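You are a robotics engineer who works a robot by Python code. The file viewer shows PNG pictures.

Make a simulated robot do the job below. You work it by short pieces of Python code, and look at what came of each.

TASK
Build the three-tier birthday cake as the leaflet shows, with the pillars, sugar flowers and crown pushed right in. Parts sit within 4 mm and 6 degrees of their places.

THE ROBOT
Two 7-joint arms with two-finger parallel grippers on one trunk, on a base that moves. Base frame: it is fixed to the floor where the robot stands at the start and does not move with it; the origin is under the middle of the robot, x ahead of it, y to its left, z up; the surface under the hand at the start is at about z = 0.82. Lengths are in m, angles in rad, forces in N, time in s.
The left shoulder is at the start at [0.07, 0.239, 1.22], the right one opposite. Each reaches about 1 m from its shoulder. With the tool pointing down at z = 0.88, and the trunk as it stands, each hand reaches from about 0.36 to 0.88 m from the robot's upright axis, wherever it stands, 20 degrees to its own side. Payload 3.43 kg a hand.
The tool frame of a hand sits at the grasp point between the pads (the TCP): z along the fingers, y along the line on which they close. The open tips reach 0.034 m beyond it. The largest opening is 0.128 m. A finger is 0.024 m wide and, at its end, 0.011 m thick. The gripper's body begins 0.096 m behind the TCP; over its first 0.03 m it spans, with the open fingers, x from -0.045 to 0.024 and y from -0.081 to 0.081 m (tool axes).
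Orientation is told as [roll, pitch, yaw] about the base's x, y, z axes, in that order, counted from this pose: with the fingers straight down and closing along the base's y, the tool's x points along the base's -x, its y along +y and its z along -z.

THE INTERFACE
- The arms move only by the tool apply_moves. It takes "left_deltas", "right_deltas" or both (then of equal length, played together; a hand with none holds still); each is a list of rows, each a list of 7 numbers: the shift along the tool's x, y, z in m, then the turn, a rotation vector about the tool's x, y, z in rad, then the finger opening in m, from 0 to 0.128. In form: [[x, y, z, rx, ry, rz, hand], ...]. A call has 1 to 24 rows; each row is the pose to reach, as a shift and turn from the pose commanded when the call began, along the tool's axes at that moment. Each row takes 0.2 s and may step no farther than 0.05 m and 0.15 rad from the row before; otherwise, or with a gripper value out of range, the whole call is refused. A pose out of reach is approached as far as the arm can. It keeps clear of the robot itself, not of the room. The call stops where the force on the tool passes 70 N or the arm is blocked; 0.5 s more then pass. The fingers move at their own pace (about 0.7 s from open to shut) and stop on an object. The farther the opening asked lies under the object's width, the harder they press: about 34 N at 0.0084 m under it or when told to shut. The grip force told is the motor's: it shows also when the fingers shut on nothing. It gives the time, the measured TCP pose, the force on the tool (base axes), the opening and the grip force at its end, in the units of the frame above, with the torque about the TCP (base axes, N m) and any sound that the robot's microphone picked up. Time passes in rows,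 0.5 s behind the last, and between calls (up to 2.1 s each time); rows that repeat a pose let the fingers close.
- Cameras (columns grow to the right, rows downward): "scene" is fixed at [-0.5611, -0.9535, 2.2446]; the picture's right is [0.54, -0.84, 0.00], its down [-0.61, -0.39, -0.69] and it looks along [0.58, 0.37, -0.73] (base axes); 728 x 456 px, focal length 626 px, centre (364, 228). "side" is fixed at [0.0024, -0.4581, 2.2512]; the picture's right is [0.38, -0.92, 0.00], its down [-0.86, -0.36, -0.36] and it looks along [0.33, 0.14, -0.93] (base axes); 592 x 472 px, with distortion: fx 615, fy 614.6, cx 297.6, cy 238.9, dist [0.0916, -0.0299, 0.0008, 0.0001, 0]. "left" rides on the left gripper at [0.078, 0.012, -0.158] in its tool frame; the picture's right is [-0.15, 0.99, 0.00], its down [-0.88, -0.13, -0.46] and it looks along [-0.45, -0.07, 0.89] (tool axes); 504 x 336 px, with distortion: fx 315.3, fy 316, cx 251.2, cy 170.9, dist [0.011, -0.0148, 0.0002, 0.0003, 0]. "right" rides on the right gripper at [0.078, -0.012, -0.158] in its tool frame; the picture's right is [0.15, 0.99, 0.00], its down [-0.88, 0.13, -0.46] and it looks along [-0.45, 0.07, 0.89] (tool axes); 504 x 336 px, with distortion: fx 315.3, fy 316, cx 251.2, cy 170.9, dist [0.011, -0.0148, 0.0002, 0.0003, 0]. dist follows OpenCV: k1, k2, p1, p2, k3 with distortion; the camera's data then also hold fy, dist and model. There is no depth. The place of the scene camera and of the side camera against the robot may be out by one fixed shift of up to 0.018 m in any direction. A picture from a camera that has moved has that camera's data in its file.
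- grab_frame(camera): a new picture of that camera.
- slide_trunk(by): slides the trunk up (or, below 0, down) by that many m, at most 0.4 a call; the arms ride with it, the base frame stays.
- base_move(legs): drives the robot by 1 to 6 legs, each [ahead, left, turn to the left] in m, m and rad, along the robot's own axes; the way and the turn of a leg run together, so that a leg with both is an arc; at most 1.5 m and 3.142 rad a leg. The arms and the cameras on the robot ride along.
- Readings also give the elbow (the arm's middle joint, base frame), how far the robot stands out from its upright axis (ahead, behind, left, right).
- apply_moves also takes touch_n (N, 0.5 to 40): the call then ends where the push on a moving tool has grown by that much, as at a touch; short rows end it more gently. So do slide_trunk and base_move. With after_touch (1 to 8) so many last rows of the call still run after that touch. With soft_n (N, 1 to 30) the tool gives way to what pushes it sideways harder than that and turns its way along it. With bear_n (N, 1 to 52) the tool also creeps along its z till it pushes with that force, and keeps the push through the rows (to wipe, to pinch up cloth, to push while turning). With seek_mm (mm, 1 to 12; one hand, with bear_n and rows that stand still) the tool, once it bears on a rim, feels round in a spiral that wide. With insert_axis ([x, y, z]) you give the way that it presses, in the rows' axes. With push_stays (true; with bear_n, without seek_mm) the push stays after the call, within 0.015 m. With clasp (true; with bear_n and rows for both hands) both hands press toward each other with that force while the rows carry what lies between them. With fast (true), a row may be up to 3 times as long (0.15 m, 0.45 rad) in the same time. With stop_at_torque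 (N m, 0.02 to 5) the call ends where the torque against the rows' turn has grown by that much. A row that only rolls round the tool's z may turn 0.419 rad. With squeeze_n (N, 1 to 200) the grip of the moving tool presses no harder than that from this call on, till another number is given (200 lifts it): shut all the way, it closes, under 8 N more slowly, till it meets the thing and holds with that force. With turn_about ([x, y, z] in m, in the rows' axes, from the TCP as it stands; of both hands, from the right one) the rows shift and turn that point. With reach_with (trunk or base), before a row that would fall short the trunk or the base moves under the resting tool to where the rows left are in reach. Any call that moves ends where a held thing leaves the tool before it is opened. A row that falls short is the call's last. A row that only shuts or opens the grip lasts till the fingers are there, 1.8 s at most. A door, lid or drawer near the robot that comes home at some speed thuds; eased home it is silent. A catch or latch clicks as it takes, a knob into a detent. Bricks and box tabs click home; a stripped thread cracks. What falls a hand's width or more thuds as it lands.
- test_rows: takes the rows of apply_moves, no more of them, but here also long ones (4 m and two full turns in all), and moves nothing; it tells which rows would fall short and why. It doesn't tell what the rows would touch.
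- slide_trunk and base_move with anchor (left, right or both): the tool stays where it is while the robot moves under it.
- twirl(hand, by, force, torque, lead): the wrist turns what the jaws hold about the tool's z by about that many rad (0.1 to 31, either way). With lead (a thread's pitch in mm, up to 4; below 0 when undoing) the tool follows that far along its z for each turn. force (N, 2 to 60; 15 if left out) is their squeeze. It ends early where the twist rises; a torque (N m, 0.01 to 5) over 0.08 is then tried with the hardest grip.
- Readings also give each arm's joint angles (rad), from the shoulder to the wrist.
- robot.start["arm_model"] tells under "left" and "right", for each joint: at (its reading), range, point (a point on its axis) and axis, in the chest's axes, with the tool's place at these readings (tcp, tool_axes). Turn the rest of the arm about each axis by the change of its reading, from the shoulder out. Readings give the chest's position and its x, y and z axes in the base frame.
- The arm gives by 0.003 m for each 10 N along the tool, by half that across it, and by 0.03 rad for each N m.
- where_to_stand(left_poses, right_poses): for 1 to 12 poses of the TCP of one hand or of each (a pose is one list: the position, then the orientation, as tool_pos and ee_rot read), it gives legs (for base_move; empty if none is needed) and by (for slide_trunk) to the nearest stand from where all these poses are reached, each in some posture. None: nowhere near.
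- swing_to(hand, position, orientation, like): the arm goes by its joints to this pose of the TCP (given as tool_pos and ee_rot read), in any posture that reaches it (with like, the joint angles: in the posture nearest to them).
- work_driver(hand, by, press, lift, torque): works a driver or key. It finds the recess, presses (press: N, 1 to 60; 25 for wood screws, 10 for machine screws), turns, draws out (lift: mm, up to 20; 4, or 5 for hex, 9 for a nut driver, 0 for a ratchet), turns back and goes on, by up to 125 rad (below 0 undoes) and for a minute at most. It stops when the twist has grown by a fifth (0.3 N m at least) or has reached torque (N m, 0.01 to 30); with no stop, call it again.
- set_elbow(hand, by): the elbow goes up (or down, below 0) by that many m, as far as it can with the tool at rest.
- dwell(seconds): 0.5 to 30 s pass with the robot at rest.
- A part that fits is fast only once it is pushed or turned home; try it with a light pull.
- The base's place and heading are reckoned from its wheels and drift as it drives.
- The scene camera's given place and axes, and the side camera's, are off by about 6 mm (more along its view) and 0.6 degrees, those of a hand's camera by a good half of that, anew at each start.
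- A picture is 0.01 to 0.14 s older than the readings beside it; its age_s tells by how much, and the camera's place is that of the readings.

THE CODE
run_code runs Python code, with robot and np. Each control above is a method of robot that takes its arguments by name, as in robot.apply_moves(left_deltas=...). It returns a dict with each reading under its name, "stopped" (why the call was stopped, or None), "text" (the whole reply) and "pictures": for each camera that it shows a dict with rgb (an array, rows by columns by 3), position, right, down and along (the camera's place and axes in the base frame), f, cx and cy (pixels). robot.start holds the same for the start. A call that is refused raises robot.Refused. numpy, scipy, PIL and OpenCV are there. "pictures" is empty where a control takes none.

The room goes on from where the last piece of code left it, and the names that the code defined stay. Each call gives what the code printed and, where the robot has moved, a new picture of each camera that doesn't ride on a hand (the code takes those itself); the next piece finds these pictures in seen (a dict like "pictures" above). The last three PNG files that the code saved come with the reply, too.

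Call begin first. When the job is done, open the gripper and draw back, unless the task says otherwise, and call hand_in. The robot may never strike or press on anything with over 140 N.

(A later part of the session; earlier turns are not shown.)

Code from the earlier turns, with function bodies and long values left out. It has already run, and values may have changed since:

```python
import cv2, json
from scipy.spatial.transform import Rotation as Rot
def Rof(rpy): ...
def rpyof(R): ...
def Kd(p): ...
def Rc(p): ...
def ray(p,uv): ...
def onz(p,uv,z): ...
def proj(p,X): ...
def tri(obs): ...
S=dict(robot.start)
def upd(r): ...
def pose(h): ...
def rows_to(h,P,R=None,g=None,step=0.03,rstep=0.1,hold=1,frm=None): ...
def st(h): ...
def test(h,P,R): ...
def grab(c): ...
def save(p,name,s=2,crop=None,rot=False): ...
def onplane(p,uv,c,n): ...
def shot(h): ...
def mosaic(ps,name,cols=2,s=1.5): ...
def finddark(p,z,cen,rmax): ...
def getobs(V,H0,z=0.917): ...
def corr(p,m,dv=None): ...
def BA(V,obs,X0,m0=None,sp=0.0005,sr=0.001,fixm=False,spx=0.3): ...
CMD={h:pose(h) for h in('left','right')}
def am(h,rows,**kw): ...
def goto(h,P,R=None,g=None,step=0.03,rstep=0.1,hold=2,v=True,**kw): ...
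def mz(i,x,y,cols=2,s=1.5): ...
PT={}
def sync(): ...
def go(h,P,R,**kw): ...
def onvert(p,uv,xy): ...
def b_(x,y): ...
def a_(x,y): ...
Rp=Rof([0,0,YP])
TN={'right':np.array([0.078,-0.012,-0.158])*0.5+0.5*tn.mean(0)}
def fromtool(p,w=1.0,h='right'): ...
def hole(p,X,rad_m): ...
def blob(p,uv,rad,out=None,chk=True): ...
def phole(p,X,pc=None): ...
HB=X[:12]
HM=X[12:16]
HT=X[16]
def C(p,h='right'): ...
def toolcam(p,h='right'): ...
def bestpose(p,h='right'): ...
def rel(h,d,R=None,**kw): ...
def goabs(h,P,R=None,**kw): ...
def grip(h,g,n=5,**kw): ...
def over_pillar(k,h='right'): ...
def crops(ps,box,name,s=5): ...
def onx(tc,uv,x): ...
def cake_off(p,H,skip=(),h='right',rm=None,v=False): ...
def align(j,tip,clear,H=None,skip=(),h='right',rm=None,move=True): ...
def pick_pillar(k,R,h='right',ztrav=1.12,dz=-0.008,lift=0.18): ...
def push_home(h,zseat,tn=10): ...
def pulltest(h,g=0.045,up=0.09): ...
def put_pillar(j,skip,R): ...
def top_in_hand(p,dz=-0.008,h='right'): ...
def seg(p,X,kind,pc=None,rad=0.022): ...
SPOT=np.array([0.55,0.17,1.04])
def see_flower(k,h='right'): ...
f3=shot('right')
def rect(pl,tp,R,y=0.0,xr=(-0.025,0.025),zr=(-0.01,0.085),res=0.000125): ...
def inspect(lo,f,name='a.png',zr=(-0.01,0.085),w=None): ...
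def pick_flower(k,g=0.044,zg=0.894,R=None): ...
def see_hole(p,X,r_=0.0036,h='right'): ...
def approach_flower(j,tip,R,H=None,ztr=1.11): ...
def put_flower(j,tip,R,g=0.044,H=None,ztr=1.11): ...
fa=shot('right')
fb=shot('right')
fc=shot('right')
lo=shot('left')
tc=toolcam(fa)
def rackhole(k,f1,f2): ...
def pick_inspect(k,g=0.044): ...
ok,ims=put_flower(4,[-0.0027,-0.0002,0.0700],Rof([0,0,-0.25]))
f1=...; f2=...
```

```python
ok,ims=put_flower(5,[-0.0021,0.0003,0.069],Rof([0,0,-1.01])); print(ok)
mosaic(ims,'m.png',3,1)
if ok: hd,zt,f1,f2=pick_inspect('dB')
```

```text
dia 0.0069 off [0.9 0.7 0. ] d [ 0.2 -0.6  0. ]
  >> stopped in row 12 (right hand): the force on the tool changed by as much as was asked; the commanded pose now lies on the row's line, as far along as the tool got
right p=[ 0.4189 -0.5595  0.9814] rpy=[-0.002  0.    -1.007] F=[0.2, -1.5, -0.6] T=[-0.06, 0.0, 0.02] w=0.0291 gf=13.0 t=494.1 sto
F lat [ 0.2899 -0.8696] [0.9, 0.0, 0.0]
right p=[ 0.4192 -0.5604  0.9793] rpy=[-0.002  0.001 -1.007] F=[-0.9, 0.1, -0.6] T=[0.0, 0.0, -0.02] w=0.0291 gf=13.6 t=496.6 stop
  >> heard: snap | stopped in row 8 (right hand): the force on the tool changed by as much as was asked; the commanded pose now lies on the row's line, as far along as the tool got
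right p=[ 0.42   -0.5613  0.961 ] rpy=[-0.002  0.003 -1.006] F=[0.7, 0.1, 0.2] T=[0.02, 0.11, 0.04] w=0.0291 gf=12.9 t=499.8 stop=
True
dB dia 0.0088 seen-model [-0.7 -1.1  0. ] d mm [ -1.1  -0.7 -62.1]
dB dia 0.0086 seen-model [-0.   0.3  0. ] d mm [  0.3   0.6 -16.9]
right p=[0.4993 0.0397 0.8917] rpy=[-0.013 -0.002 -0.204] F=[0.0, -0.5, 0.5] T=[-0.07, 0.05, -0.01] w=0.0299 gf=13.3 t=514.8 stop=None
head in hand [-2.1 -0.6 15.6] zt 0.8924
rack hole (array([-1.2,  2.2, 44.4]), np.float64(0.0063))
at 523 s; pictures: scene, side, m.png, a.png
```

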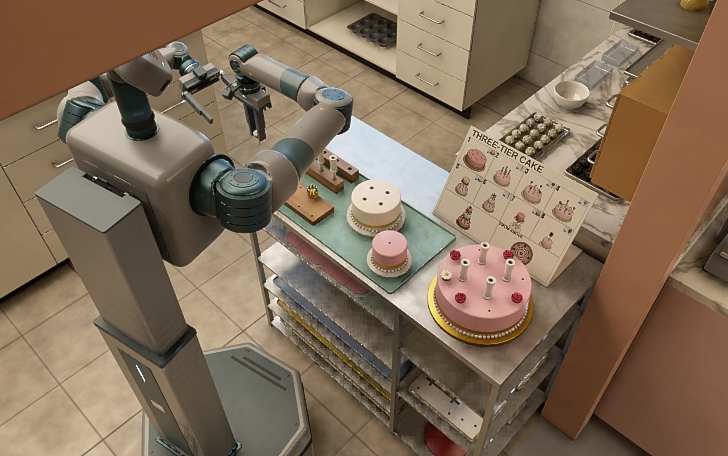

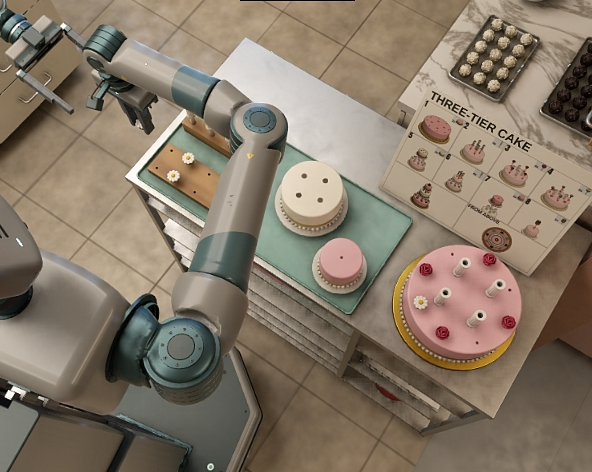

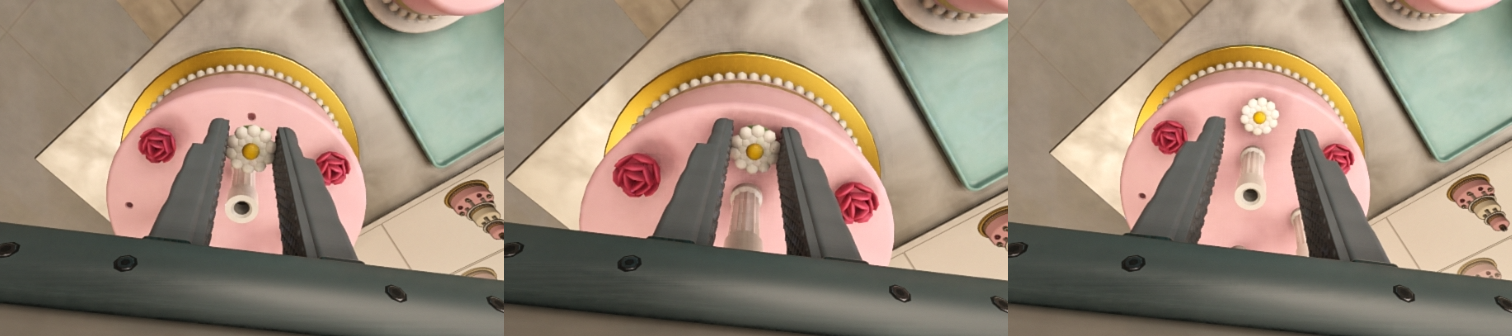

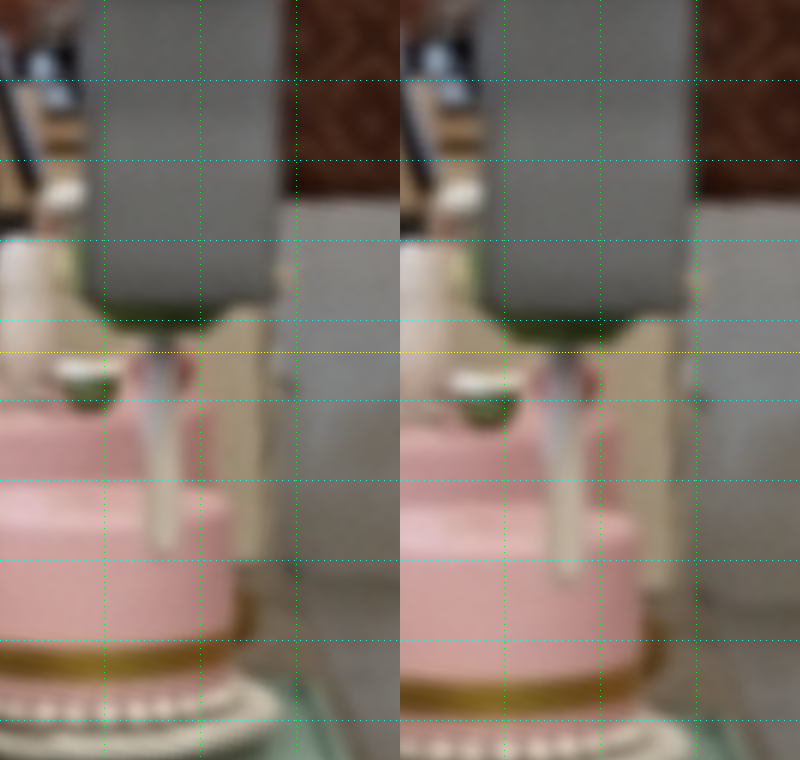

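```python
def fixrot(h,w=0.7):
    Rm=bestpose(shot(h),h)[1] if h in TN else pose(h)[1]
    e=Rot.from_matrix(CMD[h][1].T@Rm).as_rotvec(); CMD[h]=(CMD[h][0],CMD[h][1]@Rot.from_rotvec(e*w).as_matrix()); return e
_goabs=goabs
def goabs(h,P,R=None,**kw):
    if R is not None: fixrot(h)
    _goabs(h,P,R,**kw)
ok,ims=put_flower(9,[-0.0009,0.0003,0.0675],Rof([0,0,-1.01])); print(ok)
mosaic(ims,'m.png',3,1)
if ok: hd,zt,f1,f2=pick_inspect('dC')
```

```text
dia 0.0064 off [-0.4  0.5  0. ] d [-1.   0.3 -1.7]
dia 0.0066 off [-0.1  0.6  0. ] d [-1.  -0.1 -0.2]
dia 0.0066 off [-0.   0.7  0. ] d [-0.9  0.1 -0.3]
dia 0.0071 off [-0.7  0.6  0. ] d [ 0.5 -0.2 -0.1]
  >> stopped in row 8 (right hand): the force on the tool changed by as much as was asked; the commanded pose now lies on the row's line, as far along as the tool got
right p=[ 0.5281 -0.7341  0.9871] rpy=[-0.002  0.002 -1.005] F=[-2.4, -0.7, -1.4] T=[-0.06, 0.11, 0.0] w=0.0294 gf=12.8 t=540.4 st
F lat [-2.0741 -1.037 ] [-1.4, -0.1, -0.9]
right p=[ 0.5257 -0.7337  0.9821] rpy=[ 0.007  0.001 -1.006] F=[1.2, 0.5, 0.5] T=[0.07, -0.08, -0.01] w=0.0294 gf=12.6 t=543.6 sto
  >> heard: snap | stopped in row 8 (right hand): the force on the tool changed by as much as was asked; the commanded pose now lies on the row's line, as far along as the tool got
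right p=[ 0.5281 -0.7343  0.9607] rpy=[ 0.002 -0.005 -1.005] F=[3.7, 1.7, 0.6] T=[0.01, -0.1, -0.03] w=0.0287 gf=12.5 t=547.2 stop
True
dC dia 0.0086 seen-model [ 0.3 -0.3  0. ] d mm [  0.   -0.1 -64.4]
dC dia 0.0082 seen-model [-0.6  1.6  0. ] d mm [ -0.1   0.4 -14.6]
right p=[0.5106 0.1003 0.8936] rpy=[ 0.004  0.    -0.207] F=[-0.3, -0.3, 0.7] T=[0.01, 0.04, -0.01] w=0.0291 gf=12.2 t=564.0 stop=None
head in hand [-0.1 -0.1 16.2] zt 0.8938
rack hole (array([-2.6,  0.7, 45.8]), np.float64(0.0064))
at 572 s; pictures: scene, side, m.png, a.png
```

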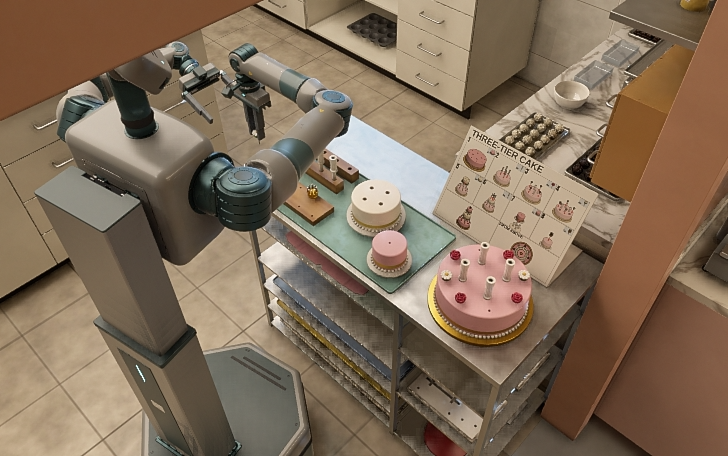

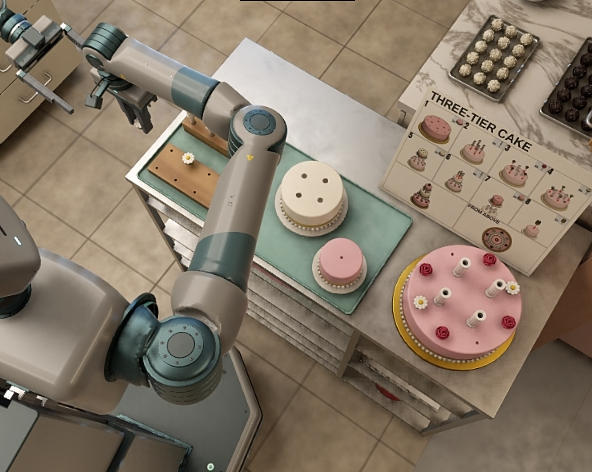

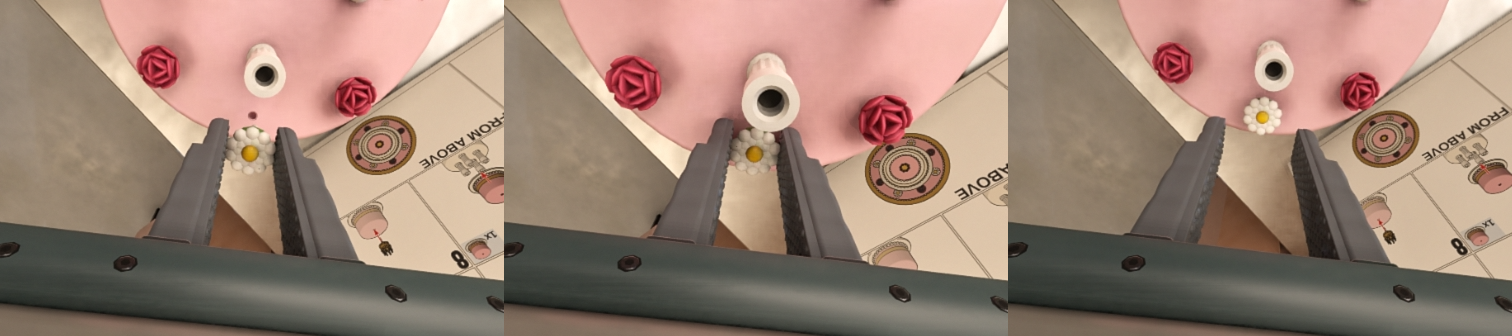

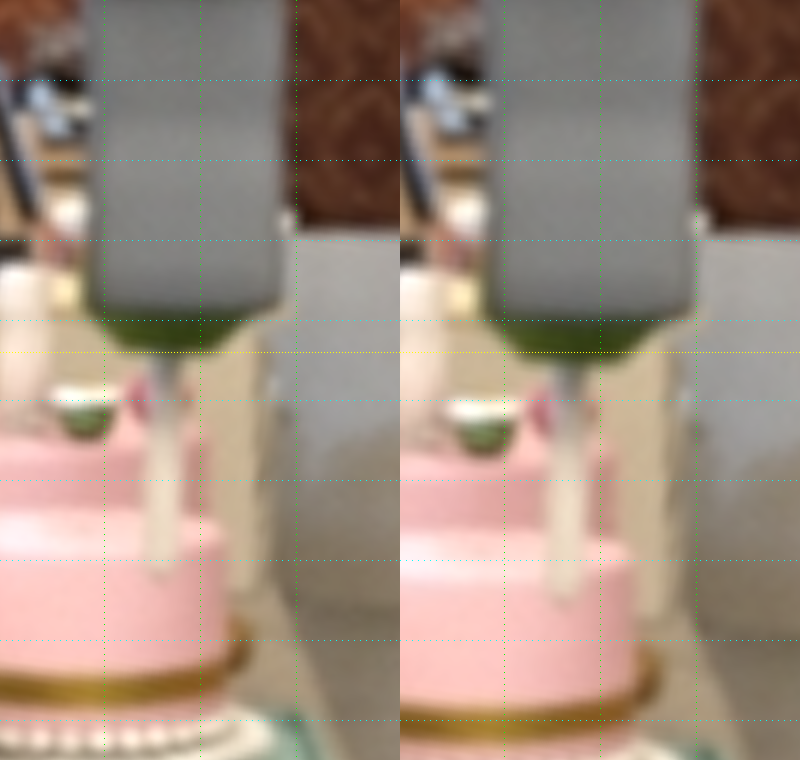

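```python
ok,ims=put_flower(7,[-0.0023,0.0002,0.0695],Rof([0,0,-2.58])); print(ok)
mosaic(ims,'m.png',3,1)
if ok: hd,zt,f1,f2=pick_inspect('dD')
```

```text
dia 0.0068 off [ 0.5 -0.4  0. ] d [ 0.3  1.7 -1.9]
dia 0.0068 off [ 0.5 -0.6  0. ] d [ 0.9  0.8 -0.7]
dia 0.0069 off [ 0.6 -0.1  0. ] d [-0.2 -0.2 -1.3]
right p=[ 0.5619 -0.5913  0.9827] rpy=[ 0.     0.003 -2.58 ] F=[0.5, -0.5, -0.1] T=[-0.03, -0.02, -0.02] w=0.0291 gf=12.0 t=588.1 
  >> heard: snap | stopped in row 7 (right hand): the force on the tool changed by as much as was asked; the commanded pose now lies on the row's line, as far along as the tool got
right p=[ 0.5627 -0.5915  0.9622] rpy=[ 0.002  0.001 -2.582] F=[-0.6, -3.1, 1.4] T=[0.0, -0.04, 0.06] w=0.0288 gf=13.1 t=591.4 sto
True
dD dia 0.0087 seen-model [0.8 0.2 0. ] d mm [  1.   -0.6 -62.6]
dD dia 0.0085 seen-model [1.5 0.5 0. ] d mm [  0.1   0.5 -19.5]
right p=[0.5695 0.0892 0.8921] rpy=[-0.001  0.003 -0.2  ] F=[-1.0, 0.2, 0.8] T=[0.01, 0.01, 0.01] w=0.029 gf=13.4 t=608.5 stop=None
head in hand [ 0.4 -0.1 16.7] zt 0.8932
rack hole (array([-1.9,  0.9, 45.2]), np.float64(0.0061))
at 617 s; pictures: scene, side, m.png, a.png
```

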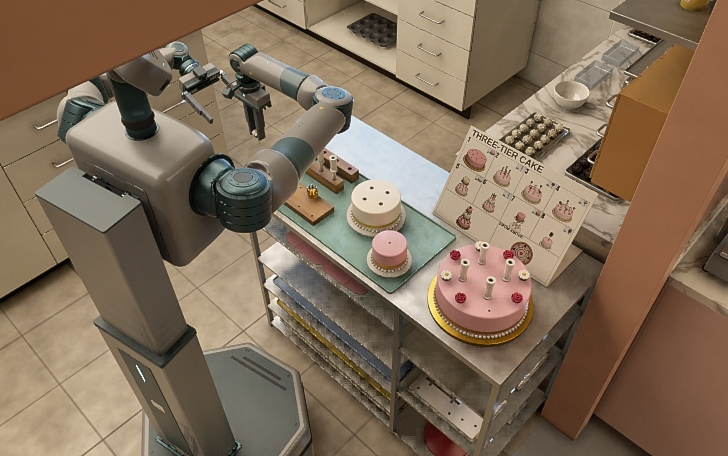

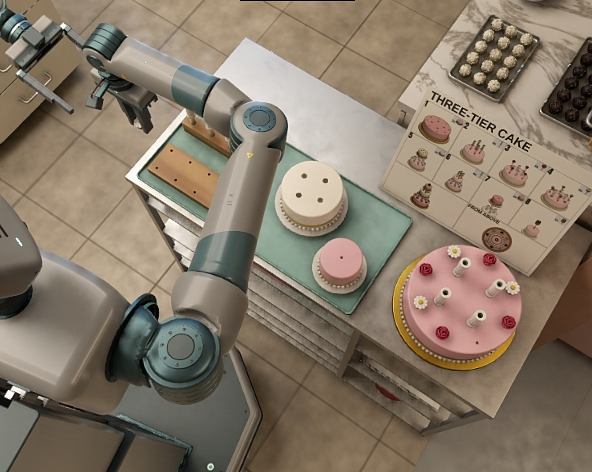

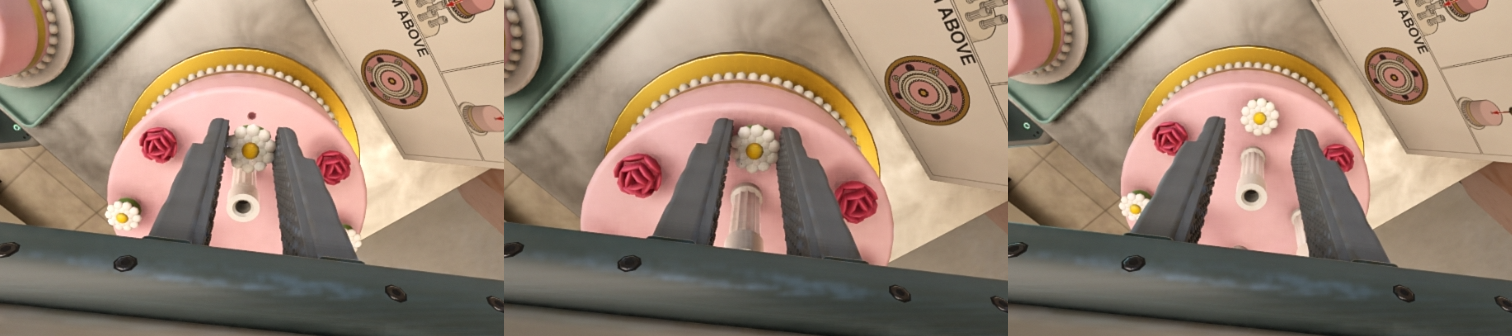

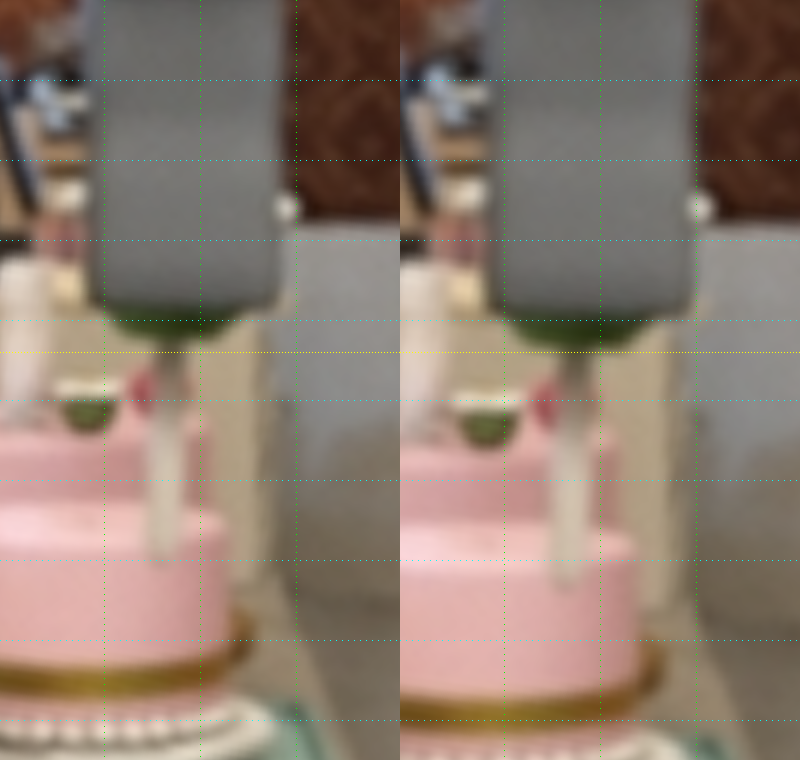

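```python
ok,ims=put_flower(11,[-0.0020,0.0002,0.0685],Rof([0,0,-2.58])); print(ok)
mosaic(ims,'m.png',3,1)
if ok:
    goabs('right',np.r_[pose('right')[0][:2],1.10]); goabs('right',[0.50,-0.64,1.12],Rof([0,0,-1.2]),g=0.128); ov=shot('right'); save(ov,'a.png',3)
```

```text
dia 0.0063 off [1.1 0.9 0. ] d [ 0.8  1.1 -1.3]
dia 0.0063 off [0.6 0.7 0. ] d [-0.2 -0.5 -0.1]
right p=[ 0.3887 -0.7021  0.9815] rpy=[ 0.     0.004 -2.58 ] F=[0.6, -0.3, 0.6] T=[0.02, -0.01, -0.01] w=0.029 gf=12.7 t=633.7 sto
  >> heard: snap | stopped in row 8 (right hand): the force on the tool changed by as much as was asked; the commanded pose now lies on the row's line, as far along as the tool got
right p=[ 0.3891 -0.7015  0.9612] rpy=[ 0.003  0.001 -2.58 ] F=[-1.6, -3.3, -0.2] T=[-0.11, -0.02, 0.01] w=0.029 gf=13.2 t=637.0 s
True
at 646 s; pictures: scene, side, m.png, a.png
```

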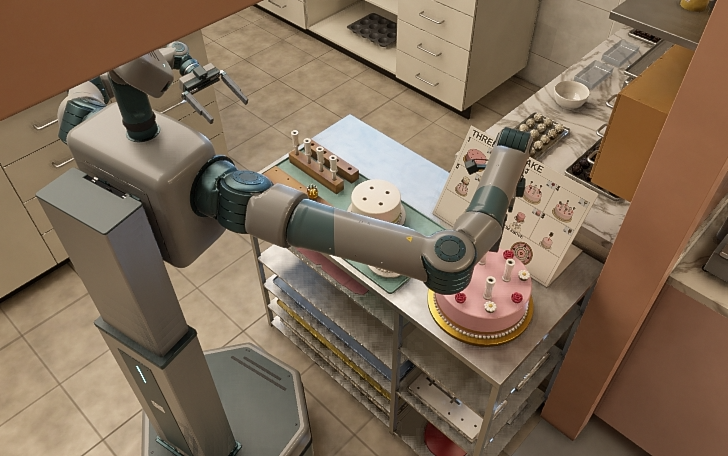

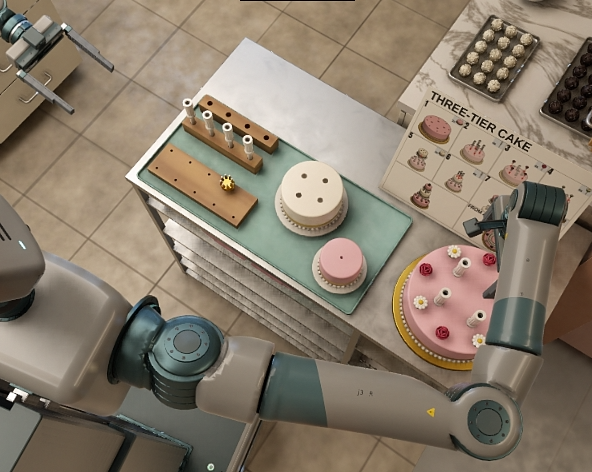

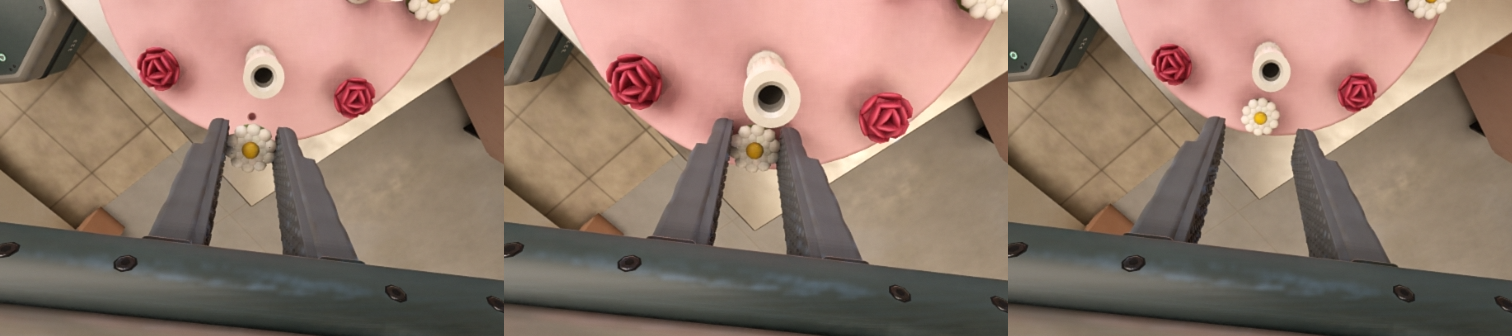

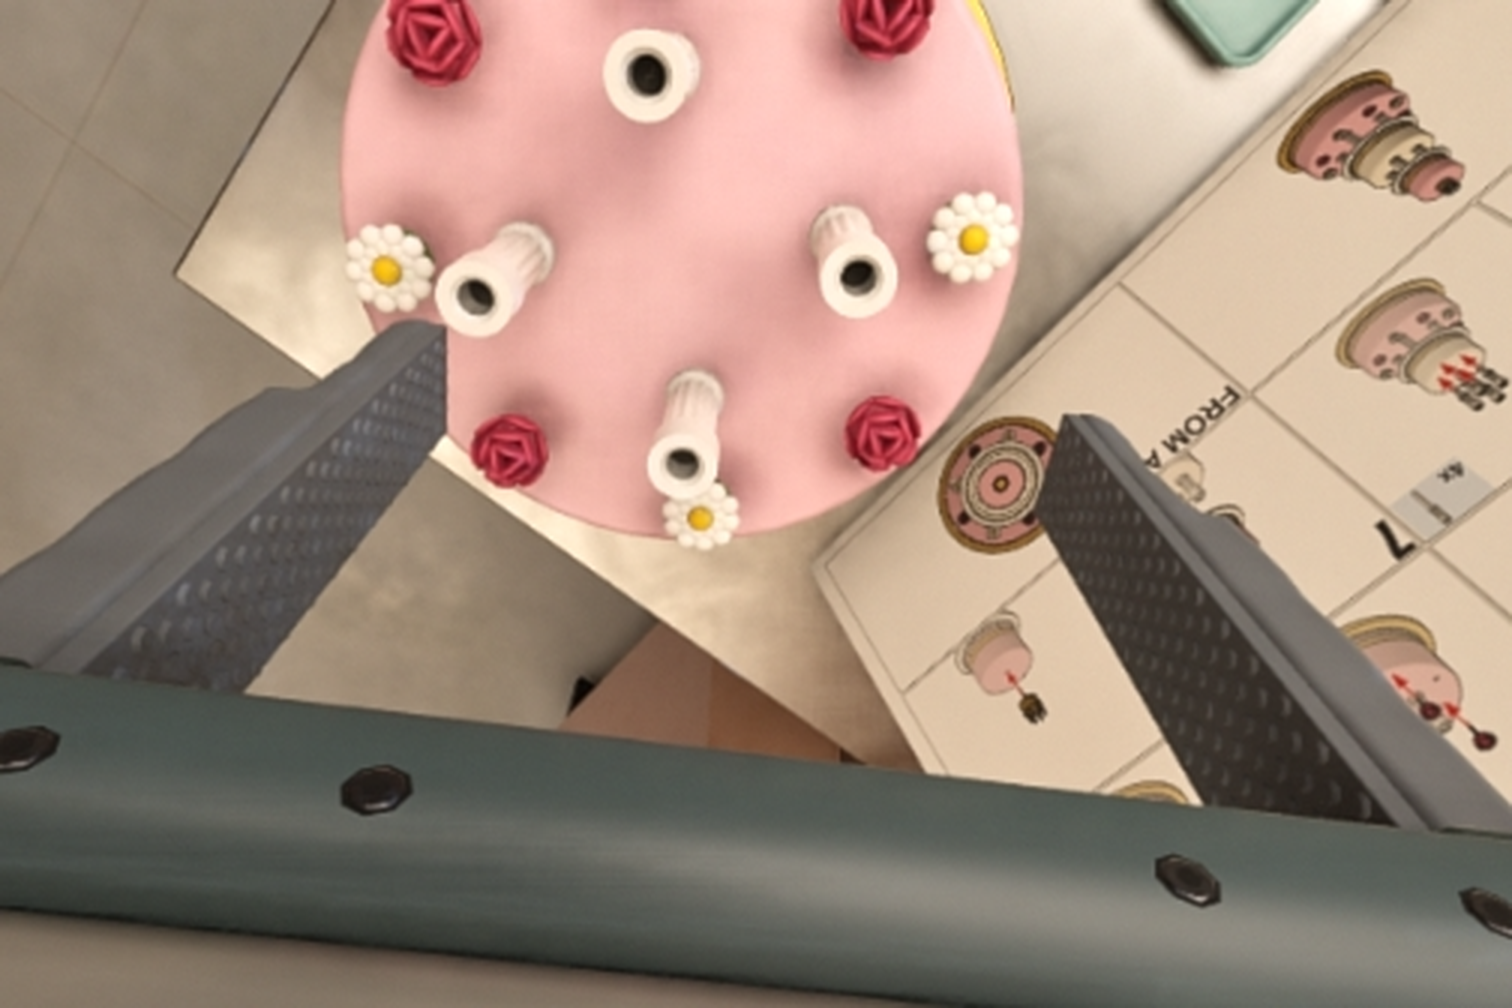

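```python
sc=seen['scene']; sd=seen['side']
print('table corner',onz(C(ov),(175/3,272/3),0.82),onz(sc,(501,386),0.82),onz(sd,(493,417),0.82))
print('table left corner',onz(sd,(126,177),0.82),onz(sc,(237,186),0.82))
for z in(0.0,0.15,0.25): print('base',z,[onz(sc,q,z)[:2] for q in[(252,343),(303,378),(312,440),(205,352)]])
print('column foot',onz(sc,(541,414),0.0),onz(sc,(574,440),0.0),onz(C(ov),(567/3,722/3),0.0))
print(S['stands out'],S['robot x, y, heading'],S['chest position'],S['left_joint angles'],S['right_joint angles'])
TAU=0.35; WO=0.10; RM=0.074
def clasp_poses(c,alpha,zc,gap=0.0):
    e=np.array([np.cos(alpha),np.sin(alpha),0]); rho=np.sqrt(RM**2-(WO/2)**2)+gap; c=np.r_[c[:2],zc]
    Rl=Rof([0,-TAU,alpha-np.pi]); Rr=Rof([0,TAU,alpha-np.pi])
    return (c+e*rho-Rl@[-0.012,0,0.034],Rl),(c-e*rho-Rr@[0.012,0,0.034],Rr)
cm=HM.mean(0); cb=HB.mean(0); A0=np.radians(88.5); A1=A0-np.radians(21.3)
Ls=[];Rs=[]
for c,a,z in[(cm,A0,0.888),(cm,A0,1.07),(cb,A1,1.07),(cb,A1,1.04)]:
    l,r=clasp_poses(c,a,z); Ls.append([float(x) for x in np.r_[l[0],rpyof(l[1])]]); Rs.append([float(x) for x in np.r_[r[0],rpyof(r[1])]])
print(np.array(Ls),np.array(Rs))
print(robot.where_to_stand(left_poses=Ls,right_poses=Rs)['text'])
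```

```text
table corner [ 0.2729 -0.799   0.82  ] [ 0.2985 -0.8144  0.82  ] [ 0.2819 -0.81    0.82  ]
table left corner [0.4947 0.223  0.82  ] [0.5089 0.2361 0.82  ]
base 0.0 [array([0.4143, 0.2302]), array([ 0.3968, -0.0487]), array([ 0.2053, -0.232 ]), array([0.2749, 0.3665])]
base 0.15 [array([0.3491, 0.1511]), array([ 0.3328, -0.1092]), array([ 0.1541, -0.2802]), array([0.2191, 0.2783])]
base 0.25 [array([0.3057, 0.0984]), array([ 0.2901, -0.1495]), array([ 0.1199, -0.3124]), array([0.1818, 0.2195])]
column foot [ 0.7658 -0.9135  0.    ] [ 0.7334 -1.0566  0.    ] [ 0.6989 -1.6324  0.    ]
[0.684, 0.299, 0.653, 0.728] [-0.0035, 0.0003, 0.002] [0.0041, 0.001, 1.3321] [0.864, 0.949, -0.923, 1.216, 2.393, -1.574, -1.676] [1.203, 1.421, -1.068, 1.587, -1.618, 1.707, -1.787]
[[ 0.5942 -0.1594  0.9158  0.     -0.35   -1.597 ]
 [ 0.5942 -0.1594  1.0978  0.     -0.35   -1.597 ]
 [ 0.5044 -0.5765  1.0978  0.     -0.35   -1.9687]
 [ 0.5044 -0.5765  1.0678  0.     -0.35   -1.9687]] [[ 0.5902 -0.3143  0.9158  0.      0.35   -1.597 ]
 [ 0.5902 -0.3143  1.0978  0.      0.35   -1.597 ]
 [ 0.4443 -0.7194  1.0978  0.      0.35   -1.9687]
 [ 0.4443 -0.7194  1.0678  0.      0.35   -1.9687]]
legs: [[0.0, -0.375, 0.0]]
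by: 0.0
at 646 s; pictures: scene, side
```

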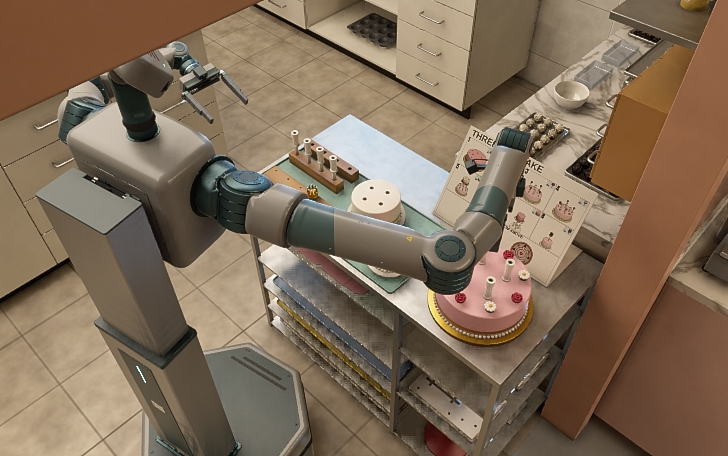

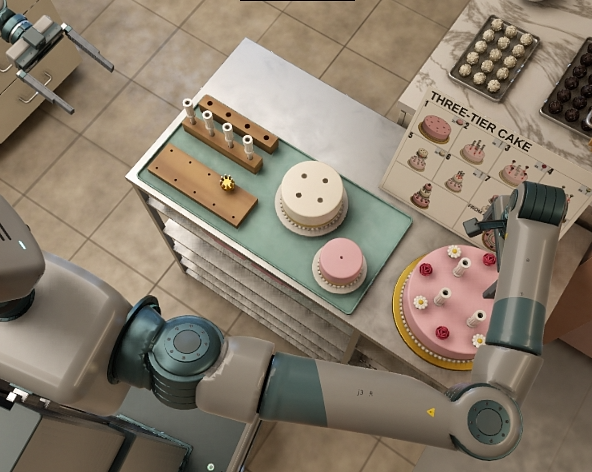

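```python
goabs('left',[0.58,0.34,1.16])
go('left',np.array([0.58,0.30,1.18]),Rof([0,-TAU,-1.40]))
goabs('right',[0.56,-0.45,1.18],Rof([0,0,-1.2]))
print(S['left_elbow'],S['right_elbow'])
r=upd(robot.base_move(legs=[[0,0,-0.21],[0,-0.35,0]])); sync(); print(r['text'])
```

```text
left p=[0.5793 0.3016 1.1799] rpy=[-0.003 -0.352 -1.394] F=[0.2, 0.0, 0.1] T=[0.02, 0.04, 0.0] w=0.1279 gf=0.0 t=651.1 stop=None err mm [-0.7  1.6 -0.1]
[0.3169, 0.5898, 1.2979] [0.2752, -0.6167, 1.3165]
time: 657.6
left_tool_pos: [0.559, -0.1673, 1.1804]
left_ee_rot: [-0.003, -0.352, -1.599]
left_ft_force: [0.3, 0.0, 0.1]
left_torque: [0.02, -0.01, -0.04]
left_width: 0.1279
left_finger_force: 0.1
left_joint angles: [1.384, 1.019, -1.101, 1.85, 1.754, -1.597, -0.555]
left_elbow: [0.3589, 0.1681, 1.2978]
right_tool_pos: [0.3855, -0.8982, 1.178]
right_ee_rot: [0.0, 0.004, -1.403]
right_ft_force: [0.3, 0.2, -0.2]
right_torque: [0.04, 0.03, 0.04]
right_width: 0.1278
right_finger_force: 0.0
right_joint angles: [1.456, 1.138, -1.169, 1.78, -1.557, 1.869, -1.309]
right_elbow: [0.0771, -1.0028, 1.3188]
trunk travel left (down, up): [-0.809, 0.131]
robot x, y, heading: [-0.0706, -0.3447, -0.203]
stands out: [0.662, 0.299, 0.671, 0.697]
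chest position: [-0.066, -0.3452, 1.3286]
chest axes: [[0.9793, -0.2025, -0.0037], [0.2025, 0.9793, 0.0012], [0.0034, -0.0019, 1.0]]
at 658 s; pictures: scene, side
```

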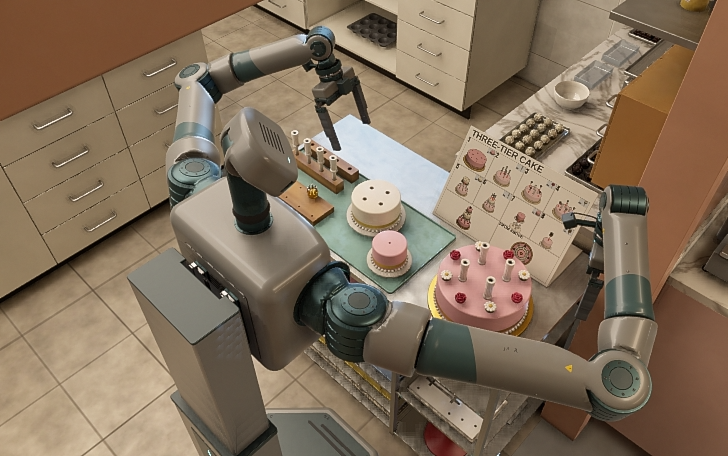

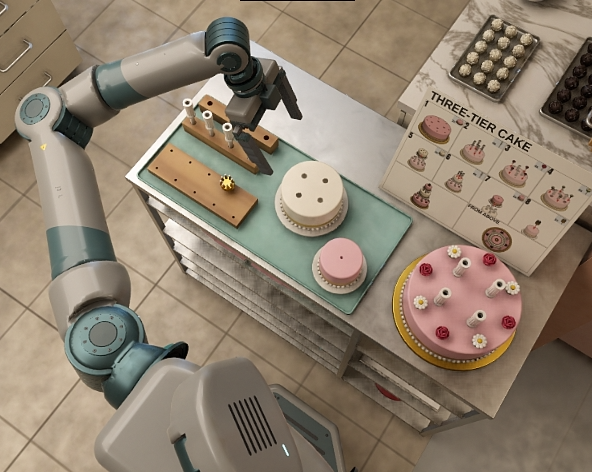

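```python
PTOP=np.c_[HB[:4,:2],np.full(4,0.992)]; DTOP=np.c_[HB[[5,7,9,11],:2],np.full(4,0.922+0.022)]
def overlay(p,Xs,h='right',s=2,pc=None):
    im=cv2.resize(p['rgb'],None,fx=s,fy=s,interpolation=cv2.INTER_CUBIC); pc=C(p,h) if pc is None else pc
    for X in Xs:
        if (X-pc['position'])@pc['along']<0.03: continue
        uv=(proj(pc,X)+.5)*s-.5
        if np.all(np.abs(uv)<5000): cv2.drawMarker(im,tuple(int(round(x)) for x in uv),(0,255,0),cv2.MARKER_CROSS,7,1)
    return im
W1=[]
for P,rpy in [([0.46,-0.70,1.14],[0,0,-1.6]),([0.46,-0.72,1.10],[0,0.35,-1.97]),([0.46,-0.63,1.12],[0,0,-0.5])]:
    goabs('right',P,Rof(rpy),hold=3); W1.append(shot('right'))
mosaic([overlay(p,np.r_[PTOP,DTOP,HM,[HT]],s=1.5) for p in W1],'m.png',2,1)
```

```text
at 667 s; pictures: scene, side, m.png
```

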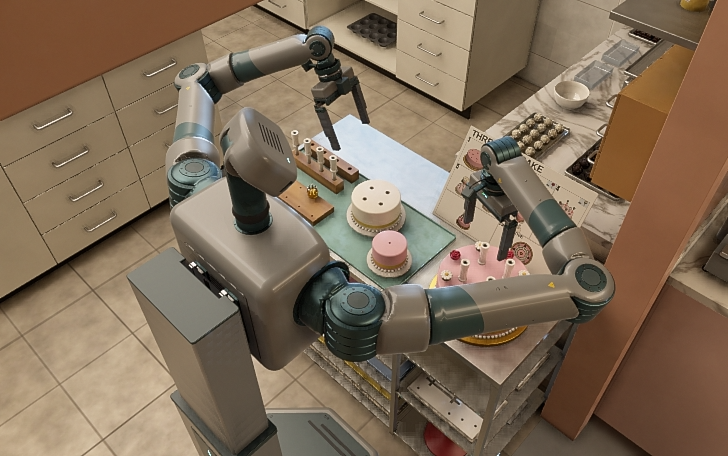

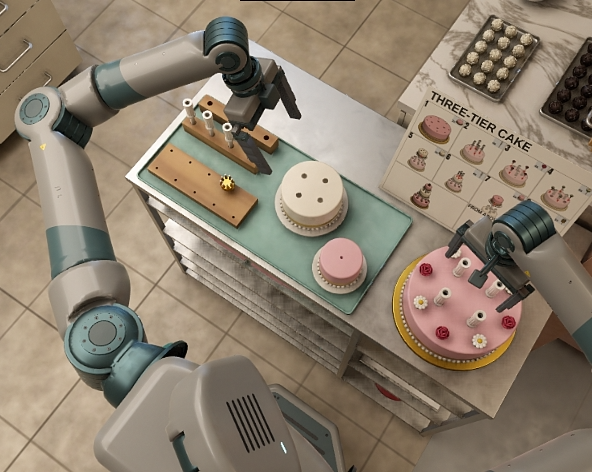

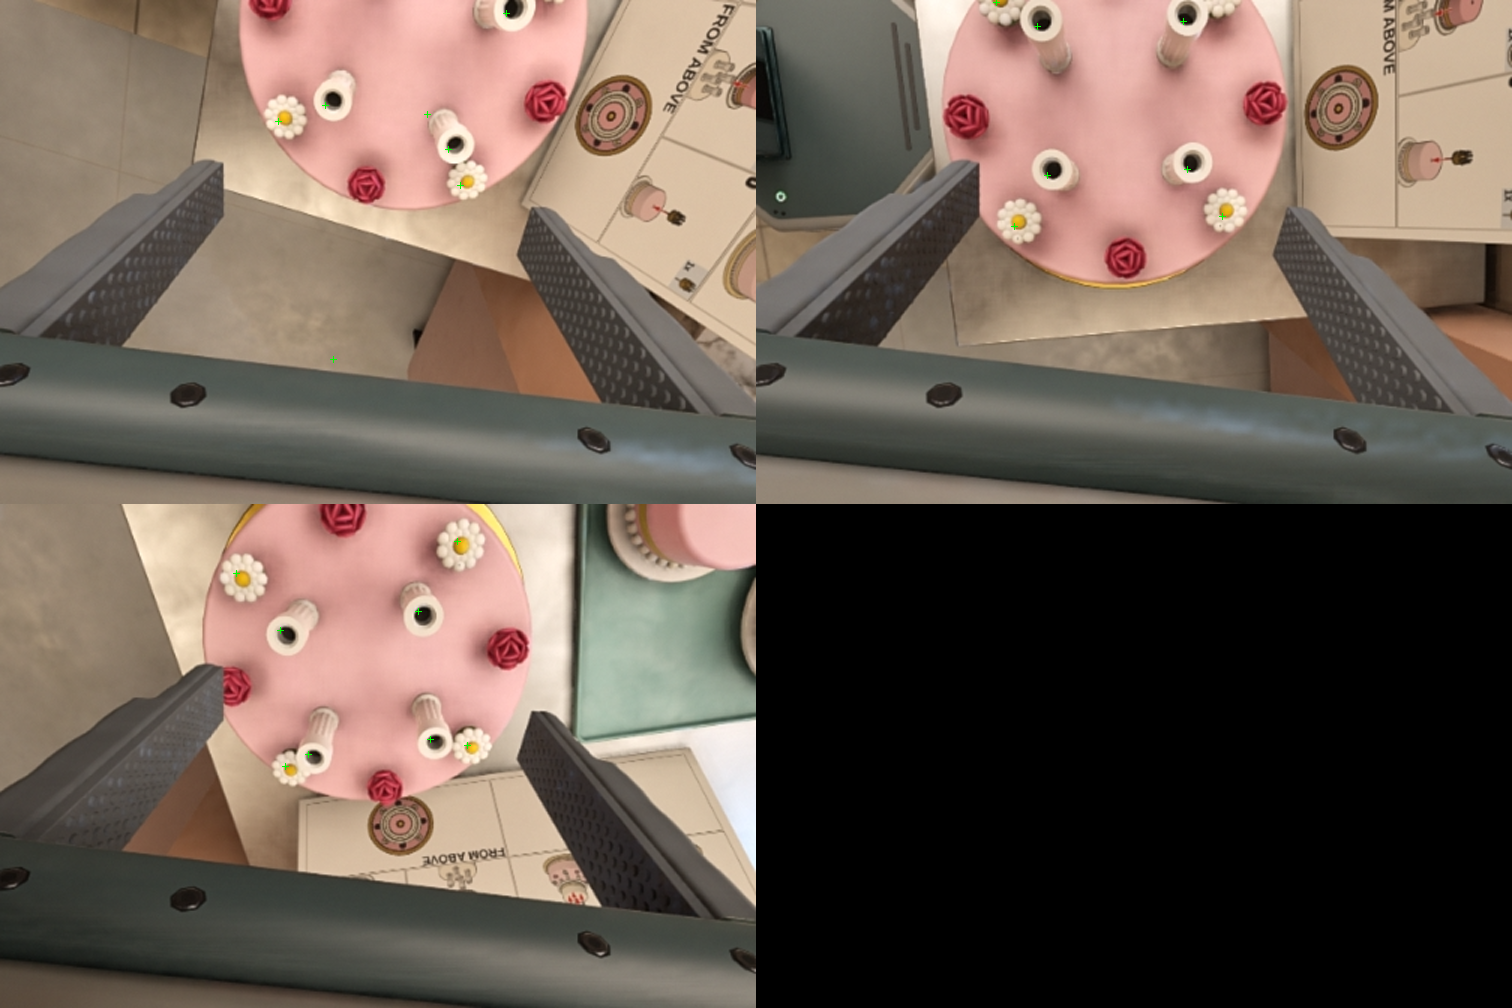

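```python
LV=[]
for P,rpy in [([0.57,-0.24,1.06],[0,0,-1.6]),([0.58,-0.24,1.04],[0,0,-0.2]),([0.57,-0.24,1.12],[0,0,-2.6]),([0.59,-0.16,1.02],[0,-TAU,-1.6])]:
    goabs('left',P,Rof(rpy),hold=3); LV.append(shot('left'))
goabs('left',[0.60,0.05,1.12])
W2=[]
for P,rpy in [([0.56,-0.26,1.08],[0,0,-0.3]),([0.59,-0.31,1.05],[0,TAU,-1.6]),([0.59,-0.315,0.99],[0,TAU,-1.6])]:
    goabs('right',P,Rof(rpy),hold=3); W2.append(shot('right'))
mosaic([overlay(p,np.r_[PTOP,DTOP,HM,[HT]],s=1,pc=p) for p in LV]+[overlay(p,np.r_[PTOP,DTOP,HM,[HT]],s=1) for p in W2],'m.png',3,1)
```

```text
at 694 s; pictures: scene, side, m.png
```

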